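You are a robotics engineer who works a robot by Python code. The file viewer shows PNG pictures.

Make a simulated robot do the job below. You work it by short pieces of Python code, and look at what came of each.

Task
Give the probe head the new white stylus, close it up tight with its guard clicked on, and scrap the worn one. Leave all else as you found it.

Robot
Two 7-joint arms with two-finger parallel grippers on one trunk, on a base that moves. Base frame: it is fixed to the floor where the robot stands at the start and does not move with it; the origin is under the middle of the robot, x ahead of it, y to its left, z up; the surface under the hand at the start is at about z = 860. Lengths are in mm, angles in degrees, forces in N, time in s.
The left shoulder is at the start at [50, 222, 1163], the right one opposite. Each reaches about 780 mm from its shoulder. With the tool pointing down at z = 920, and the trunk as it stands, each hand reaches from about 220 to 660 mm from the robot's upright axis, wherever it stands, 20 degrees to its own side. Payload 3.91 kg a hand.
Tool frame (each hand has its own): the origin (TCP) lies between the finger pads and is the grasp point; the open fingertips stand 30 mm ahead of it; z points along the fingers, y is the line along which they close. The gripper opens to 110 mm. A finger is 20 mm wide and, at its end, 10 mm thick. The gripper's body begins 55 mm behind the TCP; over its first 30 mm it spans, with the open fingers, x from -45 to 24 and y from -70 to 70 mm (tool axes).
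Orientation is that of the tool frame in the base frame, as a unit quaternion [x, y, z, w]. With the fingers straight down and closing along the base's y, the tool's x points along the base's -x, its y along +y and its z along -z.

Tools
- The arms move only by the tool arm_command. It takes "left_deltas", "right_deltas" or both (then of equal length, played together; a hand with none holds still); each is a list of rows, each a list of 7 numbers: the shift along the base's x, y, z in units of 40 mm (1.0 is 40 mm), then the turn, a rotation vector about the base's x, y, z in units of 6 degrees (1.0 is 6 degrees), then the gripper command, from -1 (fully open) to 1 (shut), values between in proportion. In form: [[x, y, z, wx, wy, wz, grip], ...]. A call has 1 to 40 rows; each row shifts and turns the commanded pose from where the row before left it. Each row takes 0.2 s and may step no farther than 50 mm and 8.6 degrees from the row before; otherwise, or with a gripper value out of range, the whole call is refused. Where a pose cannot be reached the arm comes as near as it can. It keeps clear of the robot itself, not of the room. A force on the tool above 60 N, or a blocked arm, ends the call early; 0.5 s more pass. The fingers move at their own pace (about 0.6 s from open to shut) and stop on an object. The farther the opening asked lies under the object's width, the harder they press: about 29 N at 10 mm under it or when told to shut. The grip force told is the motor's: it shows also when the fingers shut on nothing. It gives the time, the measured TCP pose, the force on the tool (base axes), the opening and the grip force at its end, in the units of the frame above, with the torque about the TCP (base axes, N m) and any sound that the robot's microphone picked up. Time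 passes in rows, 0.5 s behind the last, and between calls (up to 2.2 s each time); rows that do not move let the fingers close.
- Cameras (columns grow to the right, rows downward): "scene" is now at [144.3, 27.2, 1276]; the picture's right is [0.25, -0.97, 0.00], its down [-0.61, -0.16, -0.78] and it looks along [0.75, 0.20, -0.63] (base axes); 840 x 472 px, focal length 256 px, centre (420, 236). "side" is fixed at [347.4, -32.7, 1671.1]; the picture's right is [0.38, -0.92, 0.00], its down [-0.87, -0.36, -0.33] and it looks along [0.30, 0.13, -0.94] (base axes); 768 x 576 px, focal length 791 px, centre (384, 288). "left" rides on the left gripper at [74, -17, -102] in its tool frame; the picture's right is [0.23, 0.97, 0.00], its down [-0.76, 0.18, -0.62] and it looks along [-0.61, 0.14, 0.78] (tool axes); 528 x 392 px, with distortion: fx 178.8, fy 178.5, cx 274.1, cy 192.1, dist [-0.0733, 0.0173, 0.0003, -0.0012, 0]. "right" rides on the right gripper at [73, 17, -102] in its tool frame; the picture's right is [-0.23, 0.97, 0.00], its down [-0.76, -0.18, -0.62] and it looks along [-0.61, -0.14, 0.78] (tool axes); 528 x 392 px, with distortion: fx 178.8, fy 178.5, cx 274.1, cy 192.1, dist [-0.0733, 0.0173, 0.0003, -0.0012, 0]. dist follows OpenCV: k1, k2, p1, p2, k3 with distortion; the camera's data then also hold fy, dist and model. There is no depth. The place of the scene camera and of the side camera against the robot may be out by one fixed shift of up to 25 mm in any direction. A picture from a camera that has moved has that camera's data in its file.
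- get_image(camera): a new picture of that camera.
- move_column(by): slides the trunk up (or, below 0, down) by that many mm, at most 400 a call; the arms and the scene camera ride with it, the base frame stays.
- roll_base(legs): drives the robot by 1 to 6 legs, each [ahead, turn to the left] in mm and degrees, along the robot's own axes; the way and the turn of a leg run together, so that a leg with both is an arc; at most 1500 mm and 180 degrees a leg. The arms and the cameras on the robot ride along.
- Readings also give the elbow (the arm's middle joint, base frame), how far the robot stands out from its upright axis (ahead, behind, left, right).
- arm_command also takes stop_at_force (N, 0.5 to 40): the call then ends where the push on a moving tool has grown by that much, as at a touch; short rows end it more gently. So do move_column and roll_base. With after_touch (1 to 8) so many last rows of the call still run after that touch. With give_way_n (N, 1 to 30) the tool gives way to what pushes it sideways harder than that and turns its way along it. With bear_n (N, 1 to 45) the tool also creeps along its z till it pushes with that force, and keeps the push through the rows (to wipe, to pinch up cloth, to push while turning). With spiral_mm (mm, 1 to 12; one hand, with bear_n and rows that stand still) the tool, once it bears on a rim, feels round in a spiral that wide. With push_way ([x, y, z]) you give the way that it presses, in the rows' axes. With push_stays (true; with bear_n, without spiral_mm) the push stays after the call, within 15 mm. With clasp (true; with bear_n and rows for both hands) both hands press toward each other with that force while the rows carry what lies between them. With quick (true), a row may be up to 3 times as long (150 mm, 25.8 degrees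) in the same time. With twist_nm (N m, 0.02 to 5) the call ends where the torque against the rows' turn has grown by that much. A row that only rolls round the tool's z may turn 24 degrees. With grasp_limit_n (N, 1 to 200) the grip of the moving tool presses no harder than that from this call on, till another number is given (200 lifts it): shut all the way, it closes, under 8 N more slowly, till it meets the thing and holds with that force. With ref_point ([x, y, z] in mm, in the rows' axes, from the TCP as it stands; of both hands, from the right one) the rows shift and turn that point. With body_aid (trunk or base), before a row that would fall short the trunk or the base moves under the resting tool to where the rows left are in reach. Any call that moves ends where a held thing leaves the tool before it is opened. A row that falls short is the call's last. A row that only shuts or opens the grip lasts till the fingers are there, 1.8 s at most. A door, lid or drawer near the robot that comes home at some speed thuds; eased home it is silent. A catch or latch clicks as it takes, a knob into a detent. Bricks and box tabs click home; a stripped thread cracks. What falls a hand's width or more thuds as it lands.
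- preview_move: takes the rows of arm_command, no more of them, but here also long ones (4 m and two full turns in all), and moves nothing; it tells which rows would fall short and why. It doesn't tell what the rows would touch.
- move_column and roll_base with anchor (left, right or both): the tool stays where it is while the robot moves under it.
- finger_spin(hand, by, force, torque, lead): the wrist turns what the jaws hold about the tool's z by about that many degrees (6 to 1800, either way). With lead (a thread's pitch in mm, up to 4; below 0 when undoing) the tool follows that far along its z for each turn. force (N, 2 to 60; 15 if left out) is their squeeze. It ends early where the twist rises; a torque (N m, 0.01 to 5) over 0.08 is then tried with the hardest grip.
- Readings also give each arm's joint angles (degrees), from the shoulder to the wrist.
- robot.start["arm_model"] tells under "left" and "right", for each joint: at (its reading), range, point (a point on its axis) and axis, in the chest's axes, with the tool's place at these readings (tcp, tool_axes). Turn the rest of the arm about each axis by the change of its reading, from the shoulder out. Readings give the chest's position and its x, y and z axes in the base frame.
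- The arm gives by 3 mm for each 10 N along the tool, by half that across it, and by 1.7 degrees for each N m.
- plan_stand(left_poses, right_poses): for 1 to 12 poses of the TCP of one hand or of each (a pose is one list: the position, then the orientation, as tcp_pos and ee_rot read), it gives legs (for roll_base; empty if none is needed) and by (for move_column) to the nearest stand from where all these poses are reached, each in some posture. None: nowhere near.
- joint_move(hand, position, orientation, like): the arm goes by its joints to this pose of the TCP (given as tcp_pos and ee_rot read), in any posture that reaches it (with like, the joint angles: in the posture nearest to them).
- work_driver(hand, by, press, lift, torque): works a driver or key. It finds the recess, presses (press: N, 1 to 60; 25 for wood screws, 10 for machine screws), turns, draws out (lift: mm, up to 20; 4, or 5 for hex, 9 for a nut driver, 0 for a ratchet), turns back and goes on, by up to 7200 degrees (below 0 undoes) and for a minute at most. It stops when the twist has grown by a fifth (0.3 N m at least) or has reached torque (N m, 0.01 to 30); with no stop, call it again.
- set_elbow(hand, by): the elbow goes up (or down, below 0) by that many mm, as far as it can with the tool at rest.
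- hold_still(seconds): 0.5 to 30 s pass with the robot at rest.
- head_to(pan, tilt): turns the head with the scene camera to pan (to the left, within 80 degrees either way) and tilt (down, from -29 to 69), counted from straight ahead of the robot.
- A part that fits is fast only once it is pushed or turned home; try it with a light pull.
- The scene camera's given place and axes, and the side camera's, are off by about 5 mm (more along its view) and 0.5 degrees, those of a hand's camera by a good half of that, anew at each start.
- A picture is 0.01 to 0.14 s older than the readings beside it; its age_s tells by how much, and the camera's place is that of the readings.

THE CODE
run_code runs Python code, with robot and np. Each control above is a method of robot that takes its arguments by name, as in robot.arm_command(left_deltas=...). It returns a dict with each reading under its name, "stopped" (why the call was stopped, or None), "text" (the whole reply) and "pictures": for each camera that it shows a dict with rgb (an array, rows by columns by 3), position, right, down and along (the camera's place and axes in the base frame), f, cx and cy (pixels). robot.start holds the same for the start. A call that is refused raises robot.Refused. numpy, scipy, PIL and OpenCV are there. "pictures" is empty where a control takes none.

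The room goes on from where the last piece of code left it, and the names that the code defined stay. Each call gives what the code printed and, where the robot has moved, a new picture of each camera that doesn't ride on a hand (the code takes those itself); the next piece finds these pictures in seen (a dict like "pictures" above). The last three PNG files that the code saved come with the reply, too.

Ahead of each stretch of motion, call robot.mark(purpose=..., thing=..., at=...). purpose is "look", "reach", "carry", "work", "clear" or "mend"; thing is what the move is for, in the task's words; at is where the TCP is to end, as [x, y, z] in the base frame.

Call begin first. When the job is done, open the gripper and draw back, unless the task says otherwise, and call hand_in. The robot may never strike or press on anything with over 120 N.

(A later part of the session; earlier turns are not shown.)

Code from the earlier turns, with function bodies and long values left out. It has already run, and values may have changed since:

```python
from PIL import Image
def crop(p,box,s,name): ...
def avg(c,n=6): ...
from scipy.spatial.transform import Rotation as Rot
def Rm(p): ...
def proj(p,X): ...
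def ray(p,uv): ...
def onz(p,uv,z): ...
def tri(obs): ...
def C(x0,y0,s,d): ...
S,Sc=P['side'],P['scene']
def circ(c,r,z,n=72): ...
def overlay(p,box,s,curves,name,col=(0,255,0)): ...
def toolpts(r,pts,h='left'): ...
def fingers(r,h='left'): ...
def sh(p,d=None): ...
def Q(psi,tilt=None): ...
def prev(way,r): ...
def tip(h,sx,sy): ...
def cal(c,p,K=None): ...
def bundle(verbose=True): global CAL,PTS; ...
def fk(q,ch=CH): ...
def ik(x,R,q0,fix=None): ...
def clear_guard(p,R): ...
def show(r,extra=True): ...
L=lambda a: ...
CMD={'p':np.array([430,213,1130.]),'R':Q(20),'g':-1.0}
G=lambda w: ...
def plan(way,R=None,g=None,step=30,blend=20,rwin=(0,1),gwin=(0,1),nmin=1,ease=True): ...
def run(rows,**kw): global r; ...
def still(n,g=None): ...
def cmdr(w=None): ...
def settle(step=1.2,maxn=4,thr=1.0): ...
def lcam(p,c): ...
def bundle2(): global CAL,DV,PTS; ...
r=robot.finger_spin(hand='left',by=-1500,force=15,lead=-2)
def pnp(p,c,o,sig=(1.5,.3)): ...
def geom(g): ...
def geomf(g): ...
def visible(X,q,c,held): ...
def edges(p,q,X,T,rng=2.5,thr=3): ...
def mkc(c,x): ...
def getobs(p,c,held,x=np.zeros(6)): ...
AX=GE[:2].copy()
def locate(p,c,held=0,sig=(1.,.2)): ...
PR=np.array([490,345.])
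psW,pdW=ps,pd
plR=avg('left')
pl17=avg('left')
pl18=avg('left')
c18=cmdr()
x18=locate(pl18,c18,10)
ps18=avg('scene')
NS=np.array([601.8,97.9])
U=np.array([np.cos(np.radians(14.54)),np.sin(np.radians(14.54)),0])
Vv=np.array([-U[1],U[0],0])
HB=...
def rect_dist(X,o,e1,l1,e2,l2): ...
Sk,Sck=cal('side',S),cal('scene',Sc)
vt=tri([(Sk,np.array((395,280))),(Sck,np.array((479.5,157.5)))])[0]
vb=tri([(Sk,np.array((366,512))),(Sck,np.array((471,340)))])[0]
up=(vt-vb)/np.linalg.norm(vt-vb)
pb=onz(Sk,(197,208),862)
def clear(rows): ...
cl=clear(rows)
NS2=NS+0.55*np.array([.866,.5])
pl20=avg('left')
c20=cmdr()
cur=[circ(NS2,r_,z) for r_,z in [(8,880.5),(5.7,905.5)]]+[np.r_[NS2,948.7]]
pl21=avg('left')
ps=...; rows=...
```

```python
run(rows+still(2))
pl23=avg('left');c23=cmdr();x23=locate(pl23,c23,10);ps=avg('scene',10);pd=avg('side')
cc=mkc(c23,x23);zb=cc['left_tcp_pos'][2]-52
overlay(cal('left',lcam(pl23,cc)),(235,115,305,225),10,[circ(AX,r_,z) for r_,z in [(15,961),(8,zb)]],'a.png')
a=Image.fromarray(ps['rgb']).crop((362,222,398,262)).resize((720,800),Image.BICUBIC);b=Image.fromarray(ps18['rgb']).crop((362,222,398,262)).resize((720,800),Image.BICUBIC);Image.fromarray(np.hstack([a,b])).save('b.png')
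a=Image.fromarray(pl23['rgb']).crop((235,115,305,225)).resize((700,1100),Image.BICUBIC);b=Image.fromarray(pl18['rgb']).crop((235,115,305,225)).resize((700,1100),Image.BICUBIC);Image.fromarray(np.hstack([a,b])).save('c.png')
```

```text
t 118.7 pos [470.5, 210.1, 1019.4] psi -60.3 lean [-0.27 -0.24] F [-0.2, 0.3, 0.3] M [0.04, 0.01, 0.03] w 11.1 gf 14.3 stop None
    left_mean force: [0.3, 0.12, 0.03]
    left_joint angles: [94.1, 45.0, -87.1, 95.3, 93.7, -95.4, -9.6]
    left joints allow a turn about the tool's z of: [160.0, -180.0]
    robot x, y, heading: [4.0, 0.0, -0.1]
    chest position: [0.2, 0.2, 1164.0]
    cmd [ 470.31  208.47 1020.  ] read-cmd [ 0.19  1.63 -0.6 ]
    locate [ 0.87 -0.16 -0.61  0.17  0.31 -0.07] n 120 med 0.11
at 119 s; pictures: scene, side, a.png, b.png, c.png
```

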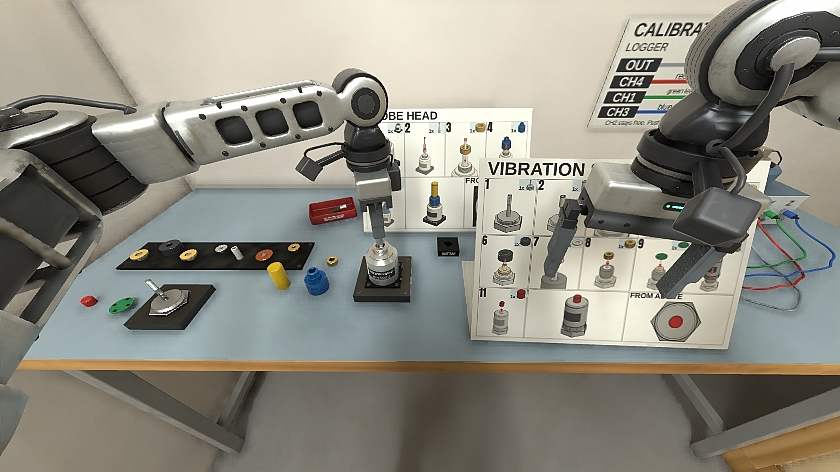

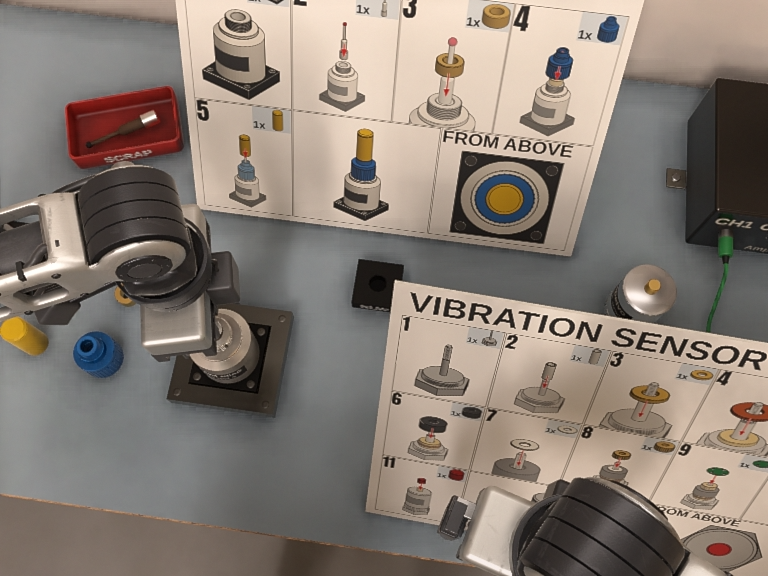

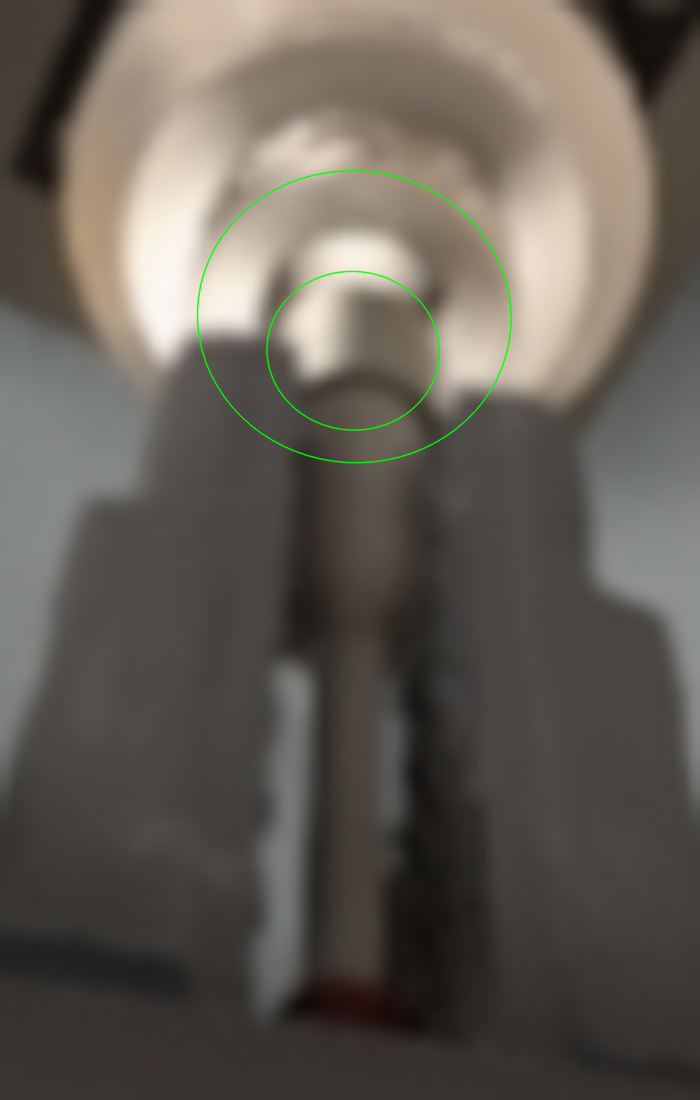

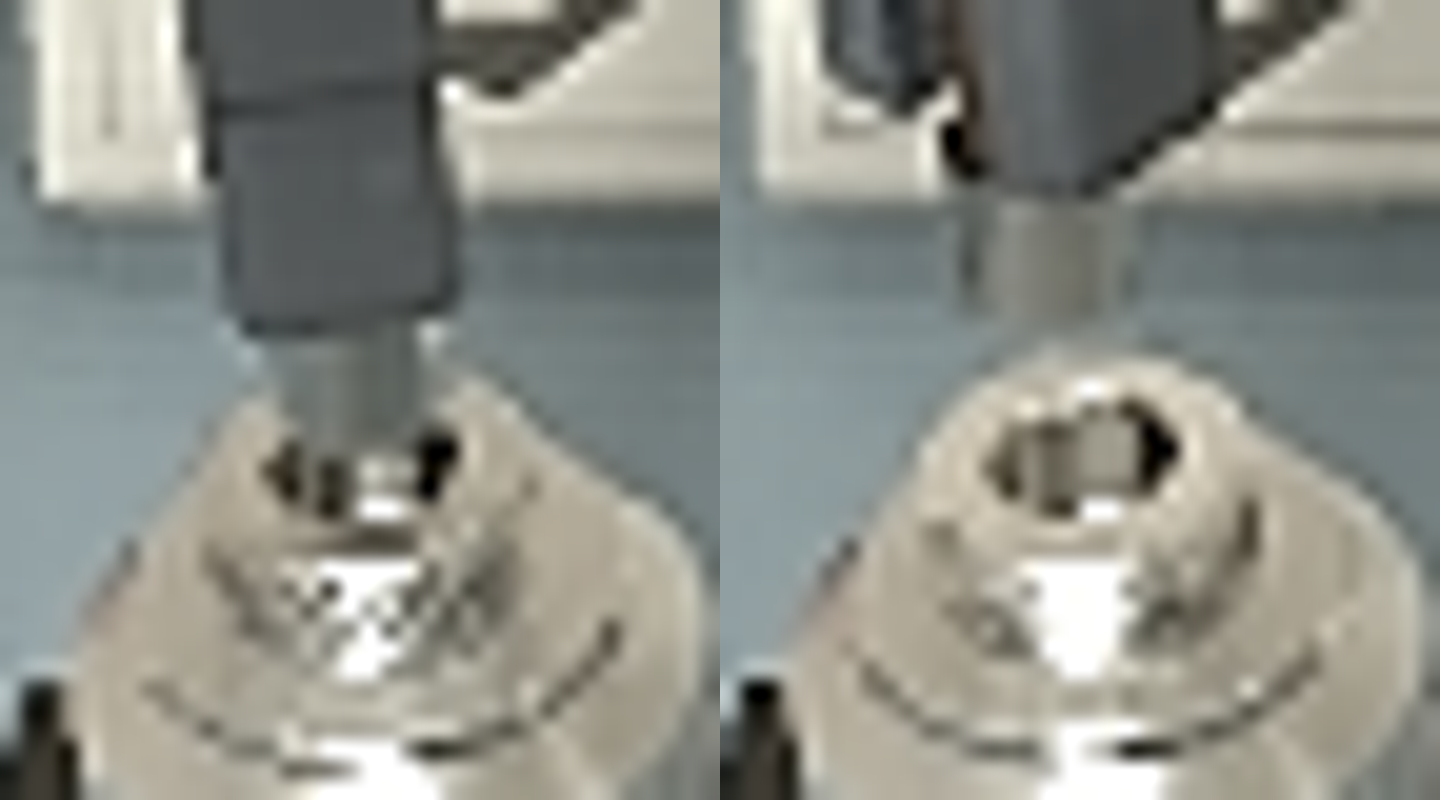

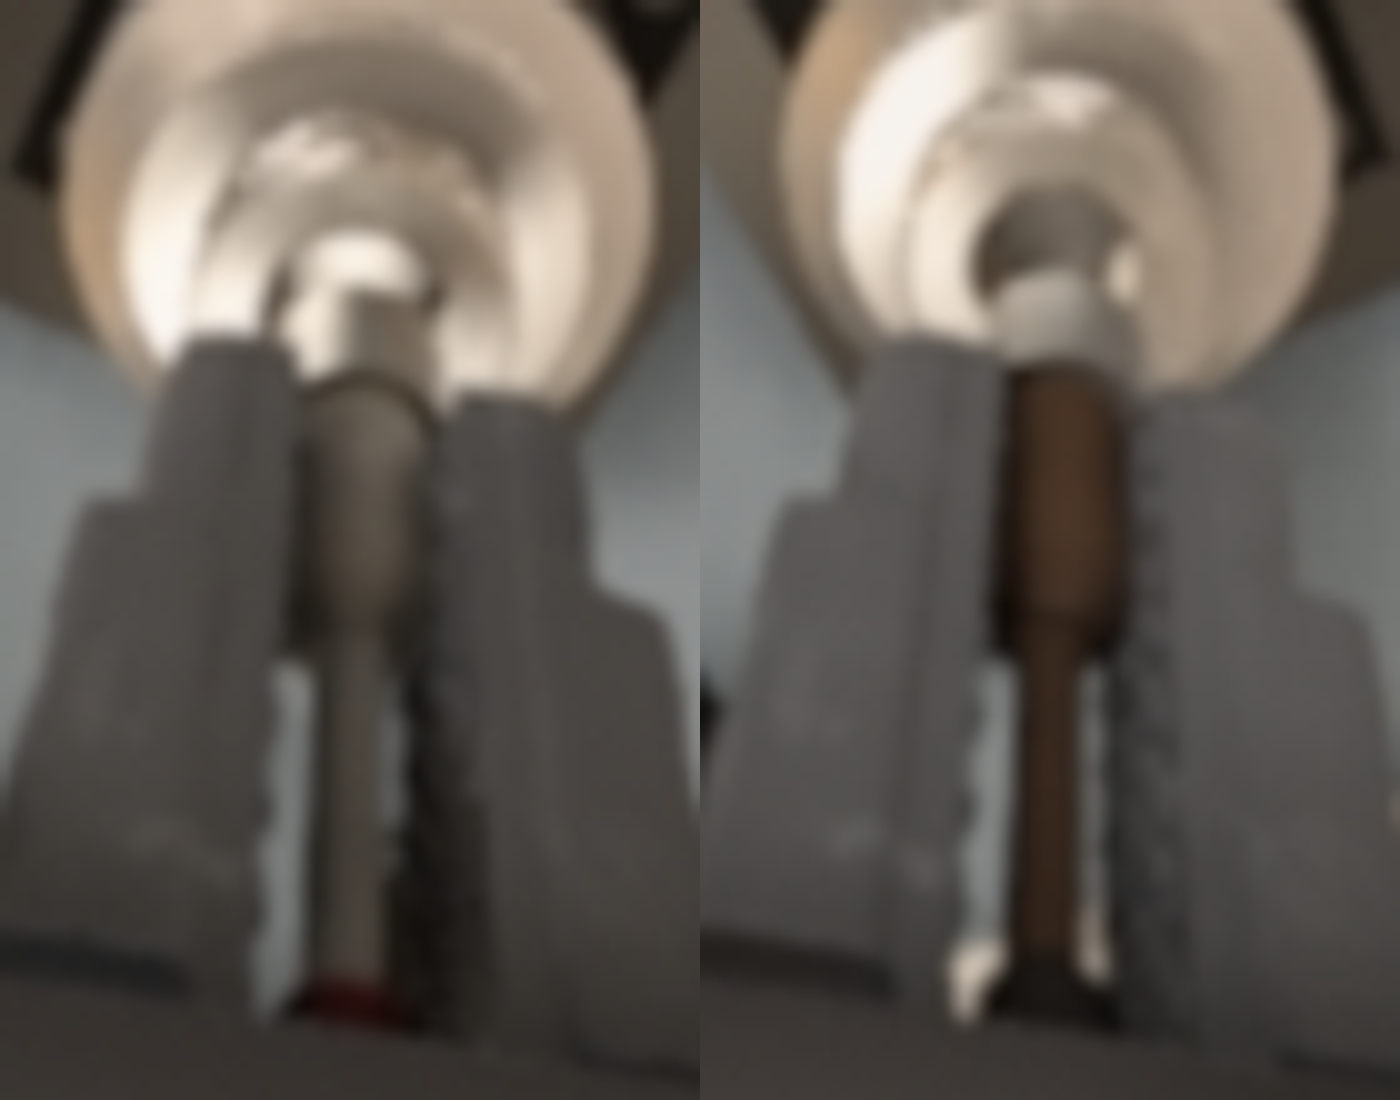

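```python
robot.mark(purpose='work',thing='new white stylus',at=L([*AX,994.5]))
CMD['p']+=np.array([0.6,0.15,-0.5])
run([[-0.6/40,-0.15/40,-2.5/40,0,0,0,1.0]]+[[0,0,-d/40,0,0,0,1.0] for d in (2,2,2,3,4,4,3,2,1,1)]+still(2),stop_at_force=5)
pl24=avg('left');c24=cmdr();c24['left_tcp_pos'][2]=r['left_tcp_pos'][2];x24=locate(pl24,c24,10);ps=avg('scene')
a=Image.fromarray(pl24['rgb']).crop((235,115,305,225)).resize((700,1100),Image.BICUBIC);b=Image.fromarray(pl17['rgb']).crop((235,115,305,225)).resize((700,1100),Image.BICUBIC);Image.fromarray(np.hstack([a,b])).save('c.png')
crop(ps,(355,205,410,285),12,'a.png')
```

```text
t 120.5 pos [471.3, 209.7, 1011.8] psi -60.3 lean [-0.27 -0.24] F [-0.2, -0.1, -0.1] M [0.02, 0.02, 0.03] w 11.1 gf 14.1 stop stopped in row 6 (left hand): the force on the tool changed by as much as was asked; the commanded pose now lies on the row's line, as far along as the tool got
    left_joint angles: [93.1, 45.3, -87.3, 95.8, 93.0, -94.6, -9.5]
    left joints allow a turn about the tool's z of: [160.0, -180.0]
    robot x, y, heading: [4.0, 0.0, -0.1]
    chest position: [0.3, 0.2, 1164.0]
    stopped in row 6 (left hand): the force on the tool changed by as much as was asked; the commanded pose now lies on the row's line, as far along as the tool got
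    cmd [470.31 208.47 993.  ] read-cmd [ 0.99  1.23 18.8 ]
    locate [-0.1   0.05 -0.72  0.12  0.31 -0.12] n 120 med 0.1
at 120 s; pictures: scene, side, c.png, a.png
```

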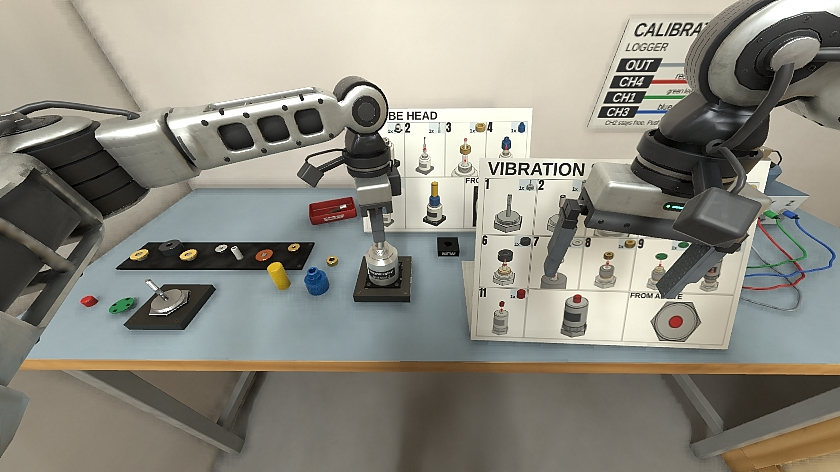

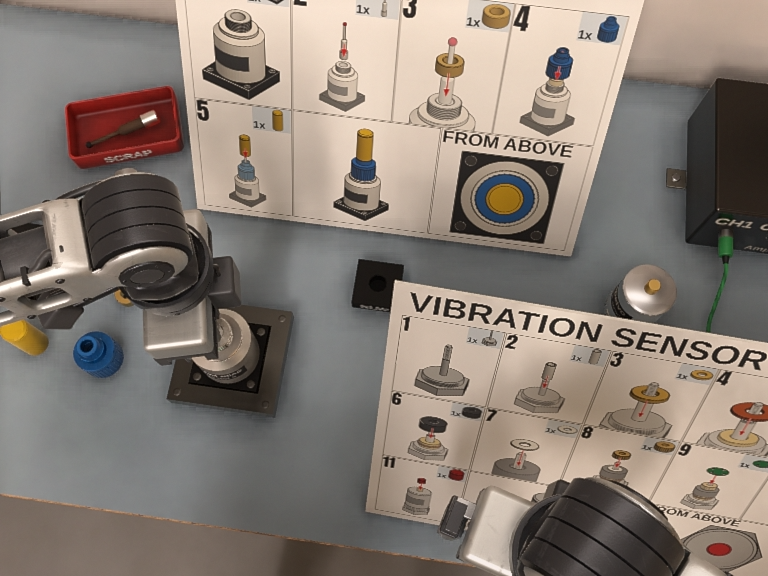

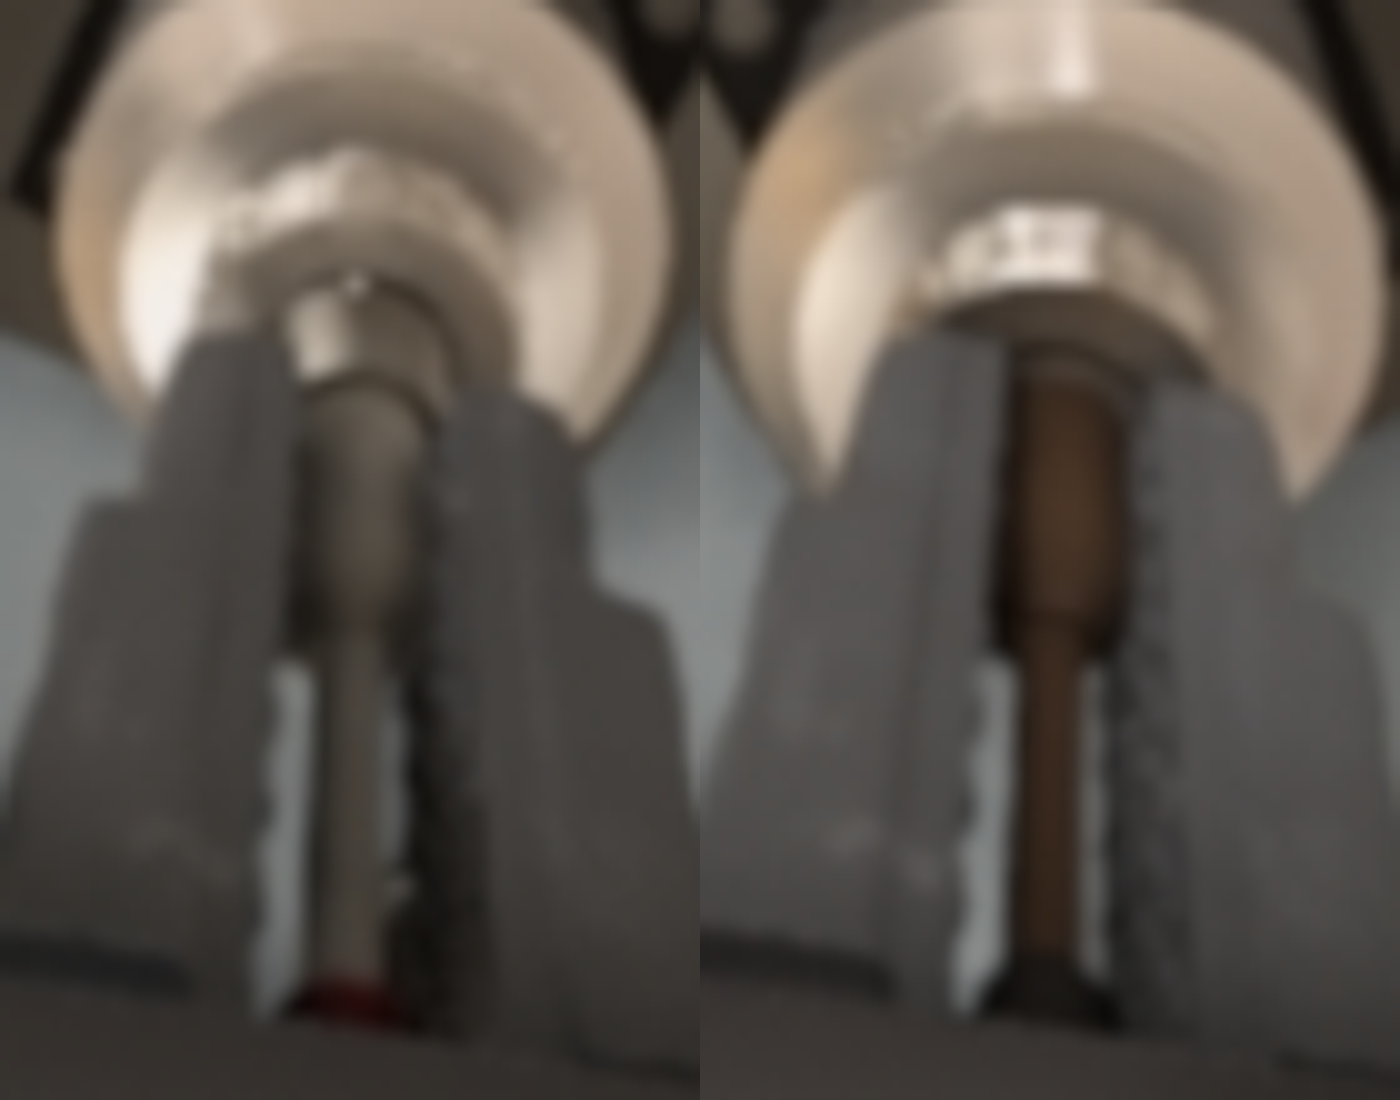

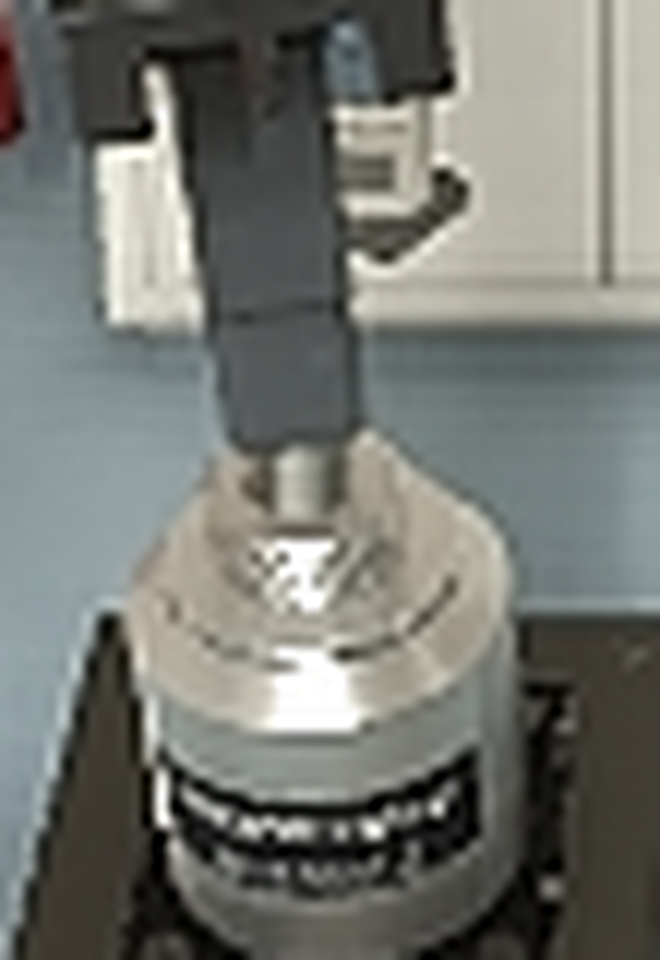

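```python
CMD['p'][2]=1011.2
pl24=avg('left',16);cc=mkc(c24,x24)
crop(pl24,(250,132,294,166),25,'a.png')
overlay(cal('left',lcam(pl24,cc)),(250,132,294,166),25,[circ(AX,r_,z) for r_,z in [(8.8,961)]],'b.png')
overlay(cal('left',lcam(pl18,mkc(c18,x18))),(250,126,294,160),25,[circ(AX,r_,z) for r_,z in [(8.8,961)]],'c.png')
```

```text
at 120 s; pictures: a.png, b.png, c.png
```

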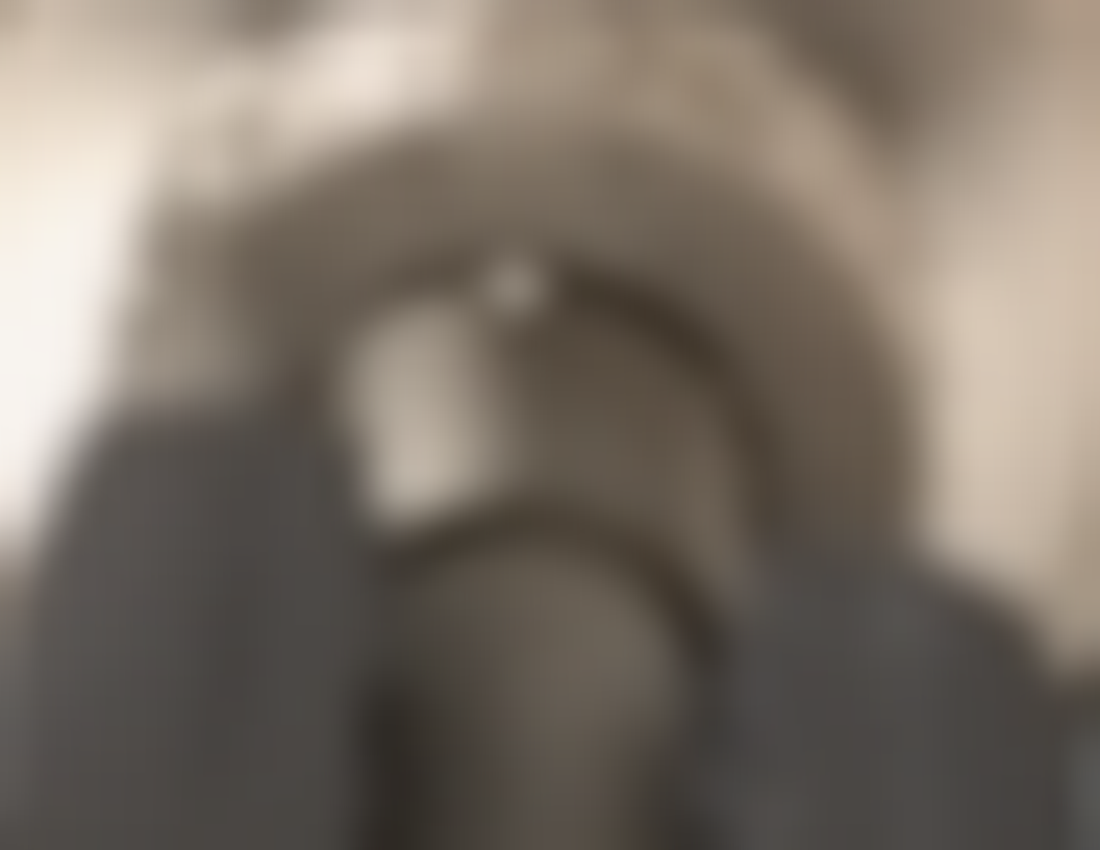

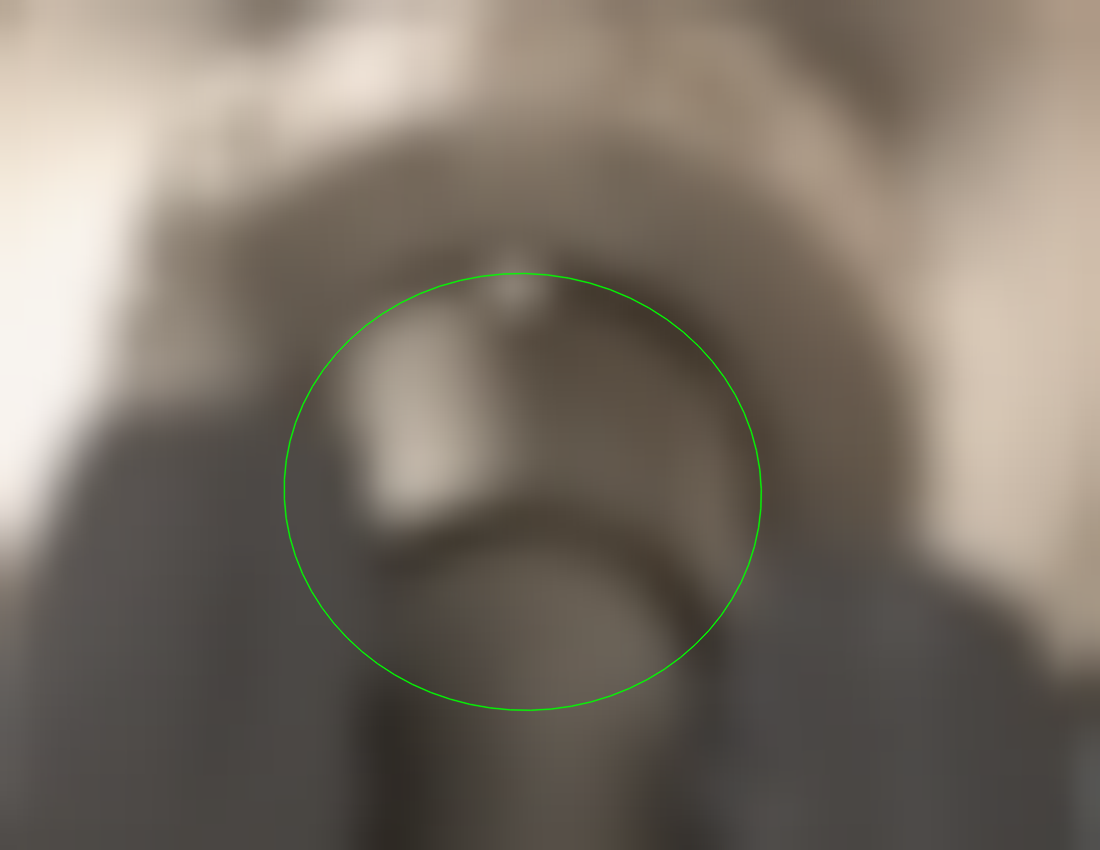

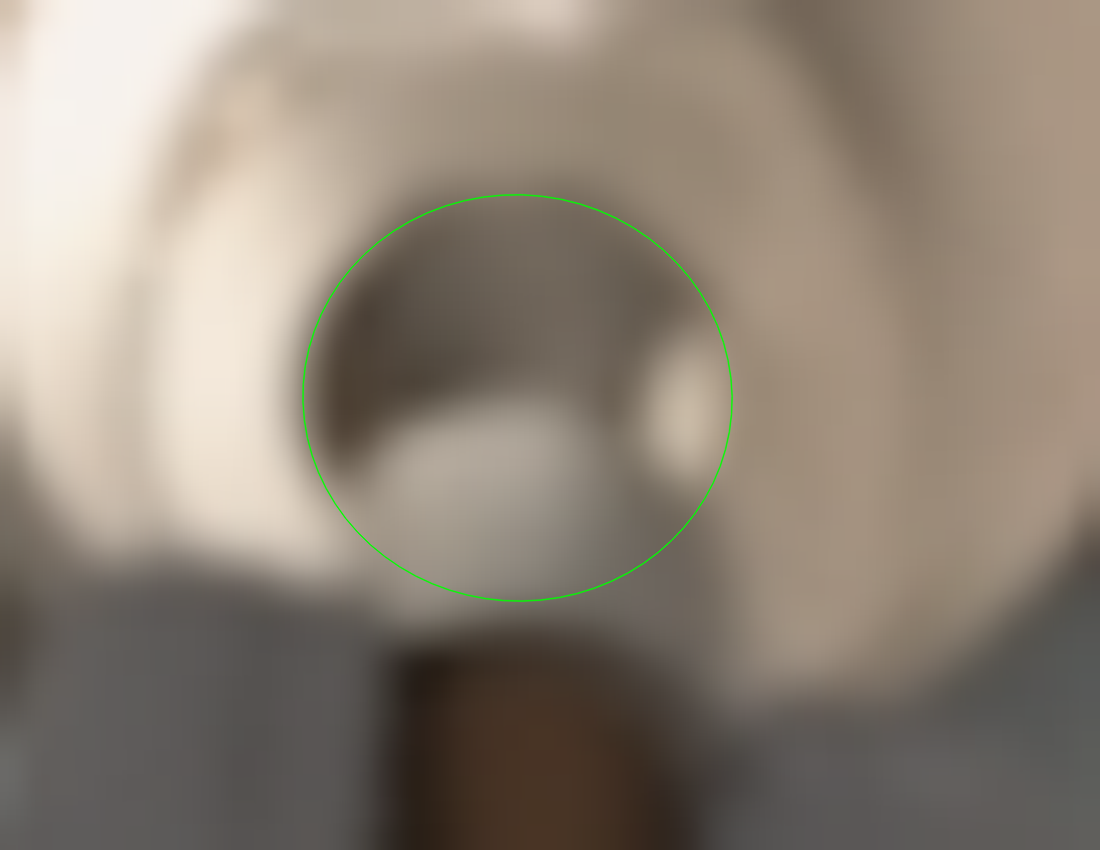

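```python
d=CMD['R'].apply([1.0,0.2,0])
run([[d[0]/40,d[1]/40,0,0,0,0,1.0]]+[[0,0,-1/40,0,0,0,1.0]]*3+still(2))
if r['left_mean force'][2]<2.0:
    z0=CMD['p'][2]
    run([[0,0,-d_/40,0,0,0,1.0] for d_ in (3,4,3,2,1.5,1,1)]+still(2),stop_at_force=5)
    if r['stopped']: CMD['p'][2]=r['left_tcp_pos'][2]
pl25=avg('left');c25=cmdr();c25['left_tcp_pos'][2]=r['left_tcp_pos'][2];x25=locate(pl25,c25,10);ps=avg('scene')
a=Image.fromarray(pl25['rgb']).crop((235,115,305,225)).resize((700,1100),Image.BICUBIC);b=Image.fromarray(pl17['rgb']).crop((235,115,305,225)).resize((700,1100),Image.BICUBIC);Image.fromarray(np.hstack([a,b])).save('c.png')
crop(ps,(355,205,410,285),12,'a.png')
```

```text
t 121.7 pos [469.7, 210.2, 1008.1] psi -60.3 lean [-0.23 -0.4 ] F [0.5, -0.4, -0.6] M [-0.02, 0.03, 0.0] w 11.1 gf 14.3 stop None
    left_mean force: [-0.14, -0.27, 0.09]
    left_joint angles: [92.9, 45.5, -87.3, 95.9, 92.8, -94.4, -9.6]
    left joints allow a turn about the tool's z of: [160.0, -180.0]
    robot x, y, heading: [4.0, 0.0, -0.1]
    chest position: [0.2, 0.2, 1164.0]
    cmd [ 469.99  209.44 1008.2 ] read-cmd [-0.29  0.76 -0.1 ]
t 123.7 pos [470.4, 209.1, 993.5] psi -60.3 lean [ 0.03 -0.41] F [0.5, -0.7, 3.8] M [0.01, 0.0, 0.0] w 11.1 gf 14.3 stop None
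    left_mean force: [0.19, -1.03, 3.5]
    left_joint angles: [91.2, 45.6, -87.8, 96.2, 91.5, -92.7, -9.6]
    left joints allow a turn about the tool's z of: [160.0, -180.0]
    robot x, y, heading: [4.0, 0.0, -0.1]
    chest position: [0.0, 0.0, 1164.0]
    cmd [469.99 209.44 992.7 ] read-cmd [ 0.41 -0.34  0.8 ]
    locate [ 0.2  -0.57  1.31  0.02  0.14 -0.13] n 119 med 0.1
at 124 s; pictures: scene, side, c.png, a.png
```

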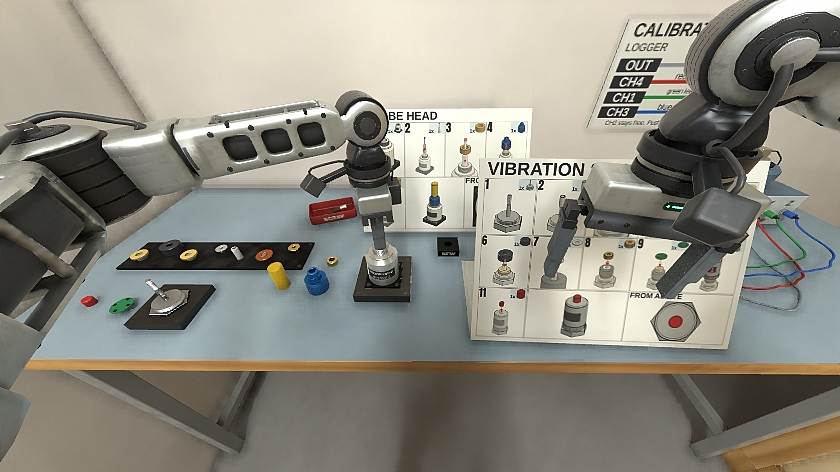

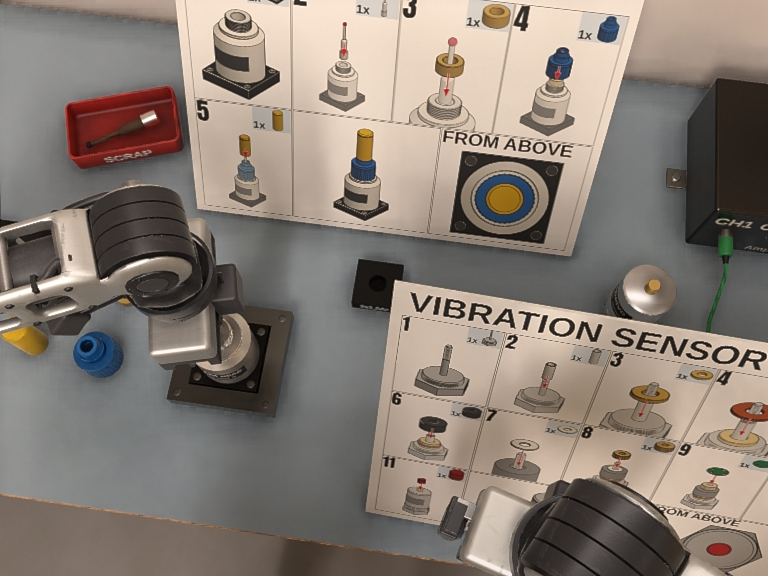

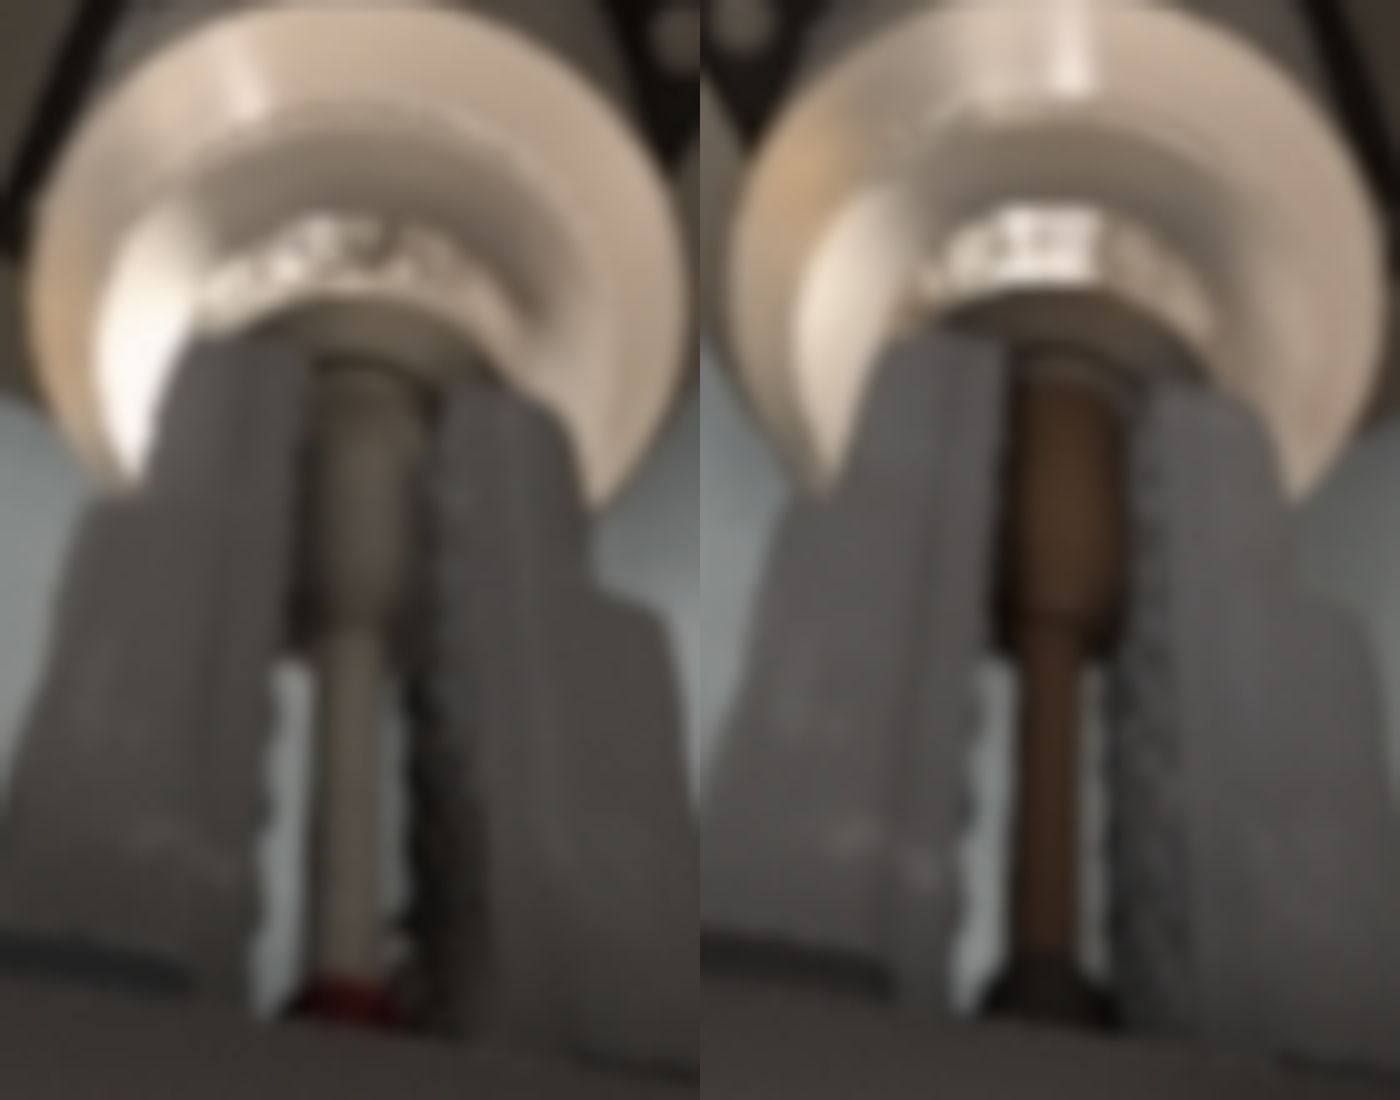

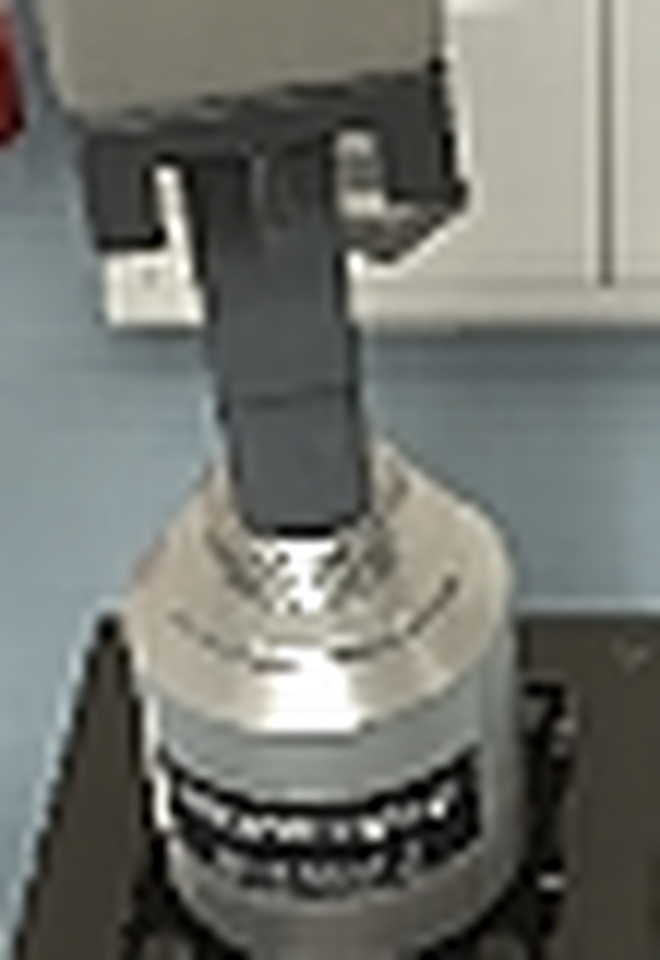

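```python
CMD['p']+=np.array([0.1,-0.25,0.5])
robot.mark(purpose='clear',thing='new white stylus',at=L([*AX,994]))
run([[0.1/40,-0.3/40,0.8/40,0,0,0,1.0],[0,0,0,0,0,0,G(40)]])
pl26=avg('left');c26=cmdr();x26=locate(pl26,c26)
rows=plan([[*AX,1100],[*PR,1070],[*PR,900]],R=Q(20),step=34,blend=[20,55],rwin=(.25,.8))+[[0,0,-d_/40,0,0,0,G(40)] for d_ in (4.5,2.5)]+still(2,G(40))
pv=robot.preview_move(left_deltas=rows)['text'];print(len(rows),pv,clear(rows).min(0))
if 'short' not in pv:
    robot.mark(purpose='reach',thing='brass ring of the probe head',at=L([*PR,893]))
    run(rows)
pl27=avg('left');c27=cmdr();ps=avg('scene');pd=avg('side')
a=Image.fromarray(pl27['rgb']).crop((235,130,305,200)).resize((700,700),Image.BICUBIC);b=Image.fromarray(plR['rgb']).crop((235,130,305,200)).resize((700,700),Image.BICUBIC);Image.fromarray(np.hstack([a,b])).save('a.png')
overlay(cal('side',pd),(180,300,260,380),12,[np.r_[AX,1029],circ(AX,5.7,986)],'b.png')
a=Image.fromarray(ps['rgb']).crop((355,205,405,270)).resize((700,910),Image.BICUBIC);b=Image.fromarray(psW['rgb']).crop((355,205,405,270)).resize((700,910),Image.BICUBIC);Image.fromarray(np.hstack([a,b])).save('c.png')
print(ps['position'],psW['position'])
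```

```text
t 124.6 pos [469.7, 211.3, 993.2] psi -60.3 lean [ 0.03 -0.41] F [0.3, 0.5, 0.2] M [0.01, 0.01, -0.01] w 39.7 gf 0.0 stop None
    left_joint angles: [91.1, 45.8, -87.8, 96.4, 91.3, -92.6, -9.6]
    left joints allow a turn about the tool's z of: [160.0, -180.0]
    robot x, y, heading: [4.0, 0.0, -0.1]
    chest position: [0.2, 0.2, 1163.9]
    cmd [470.19 208.89 994.  ] read-cmd [-0.49  2.41 -0.8 ]
    locate [-0.39  0.95 -1.39  0.    0.21 -0.18] n 108 med 0.1
22 every row is in reach [107. 100. 863.]
t 129.3 pos [489.8, 345.9, 893.9] psi 19.9 lean [ 0.36 -0.05] F [-0.3, -0.2, 0.2] M [-0.01, -0.02, 0.03] w 39.7 gf 0.0 stop None
    left_mean force: [0.45, 0.07, 0.04]
    left_joint angles: [82.7, 56.7, -94.2, 83.9, 87.1, -78.8, 47.5]
    left joints allow a turn about the tool's z of: [220.0, -120.0]
    robot x, y, heading: [4.0, 0.0, -0.1]
    chest position: [-0.8, 0.0, 1162.2]
    cmd [490. 345. 893.] read-cmd [-0.2  0.9  0.9]
[ 144.2   27.3 1275.4] [ 144.1   27.2 1275.5]
at 129 s; pictures: scene, side, a.png, b.png, c.png
```

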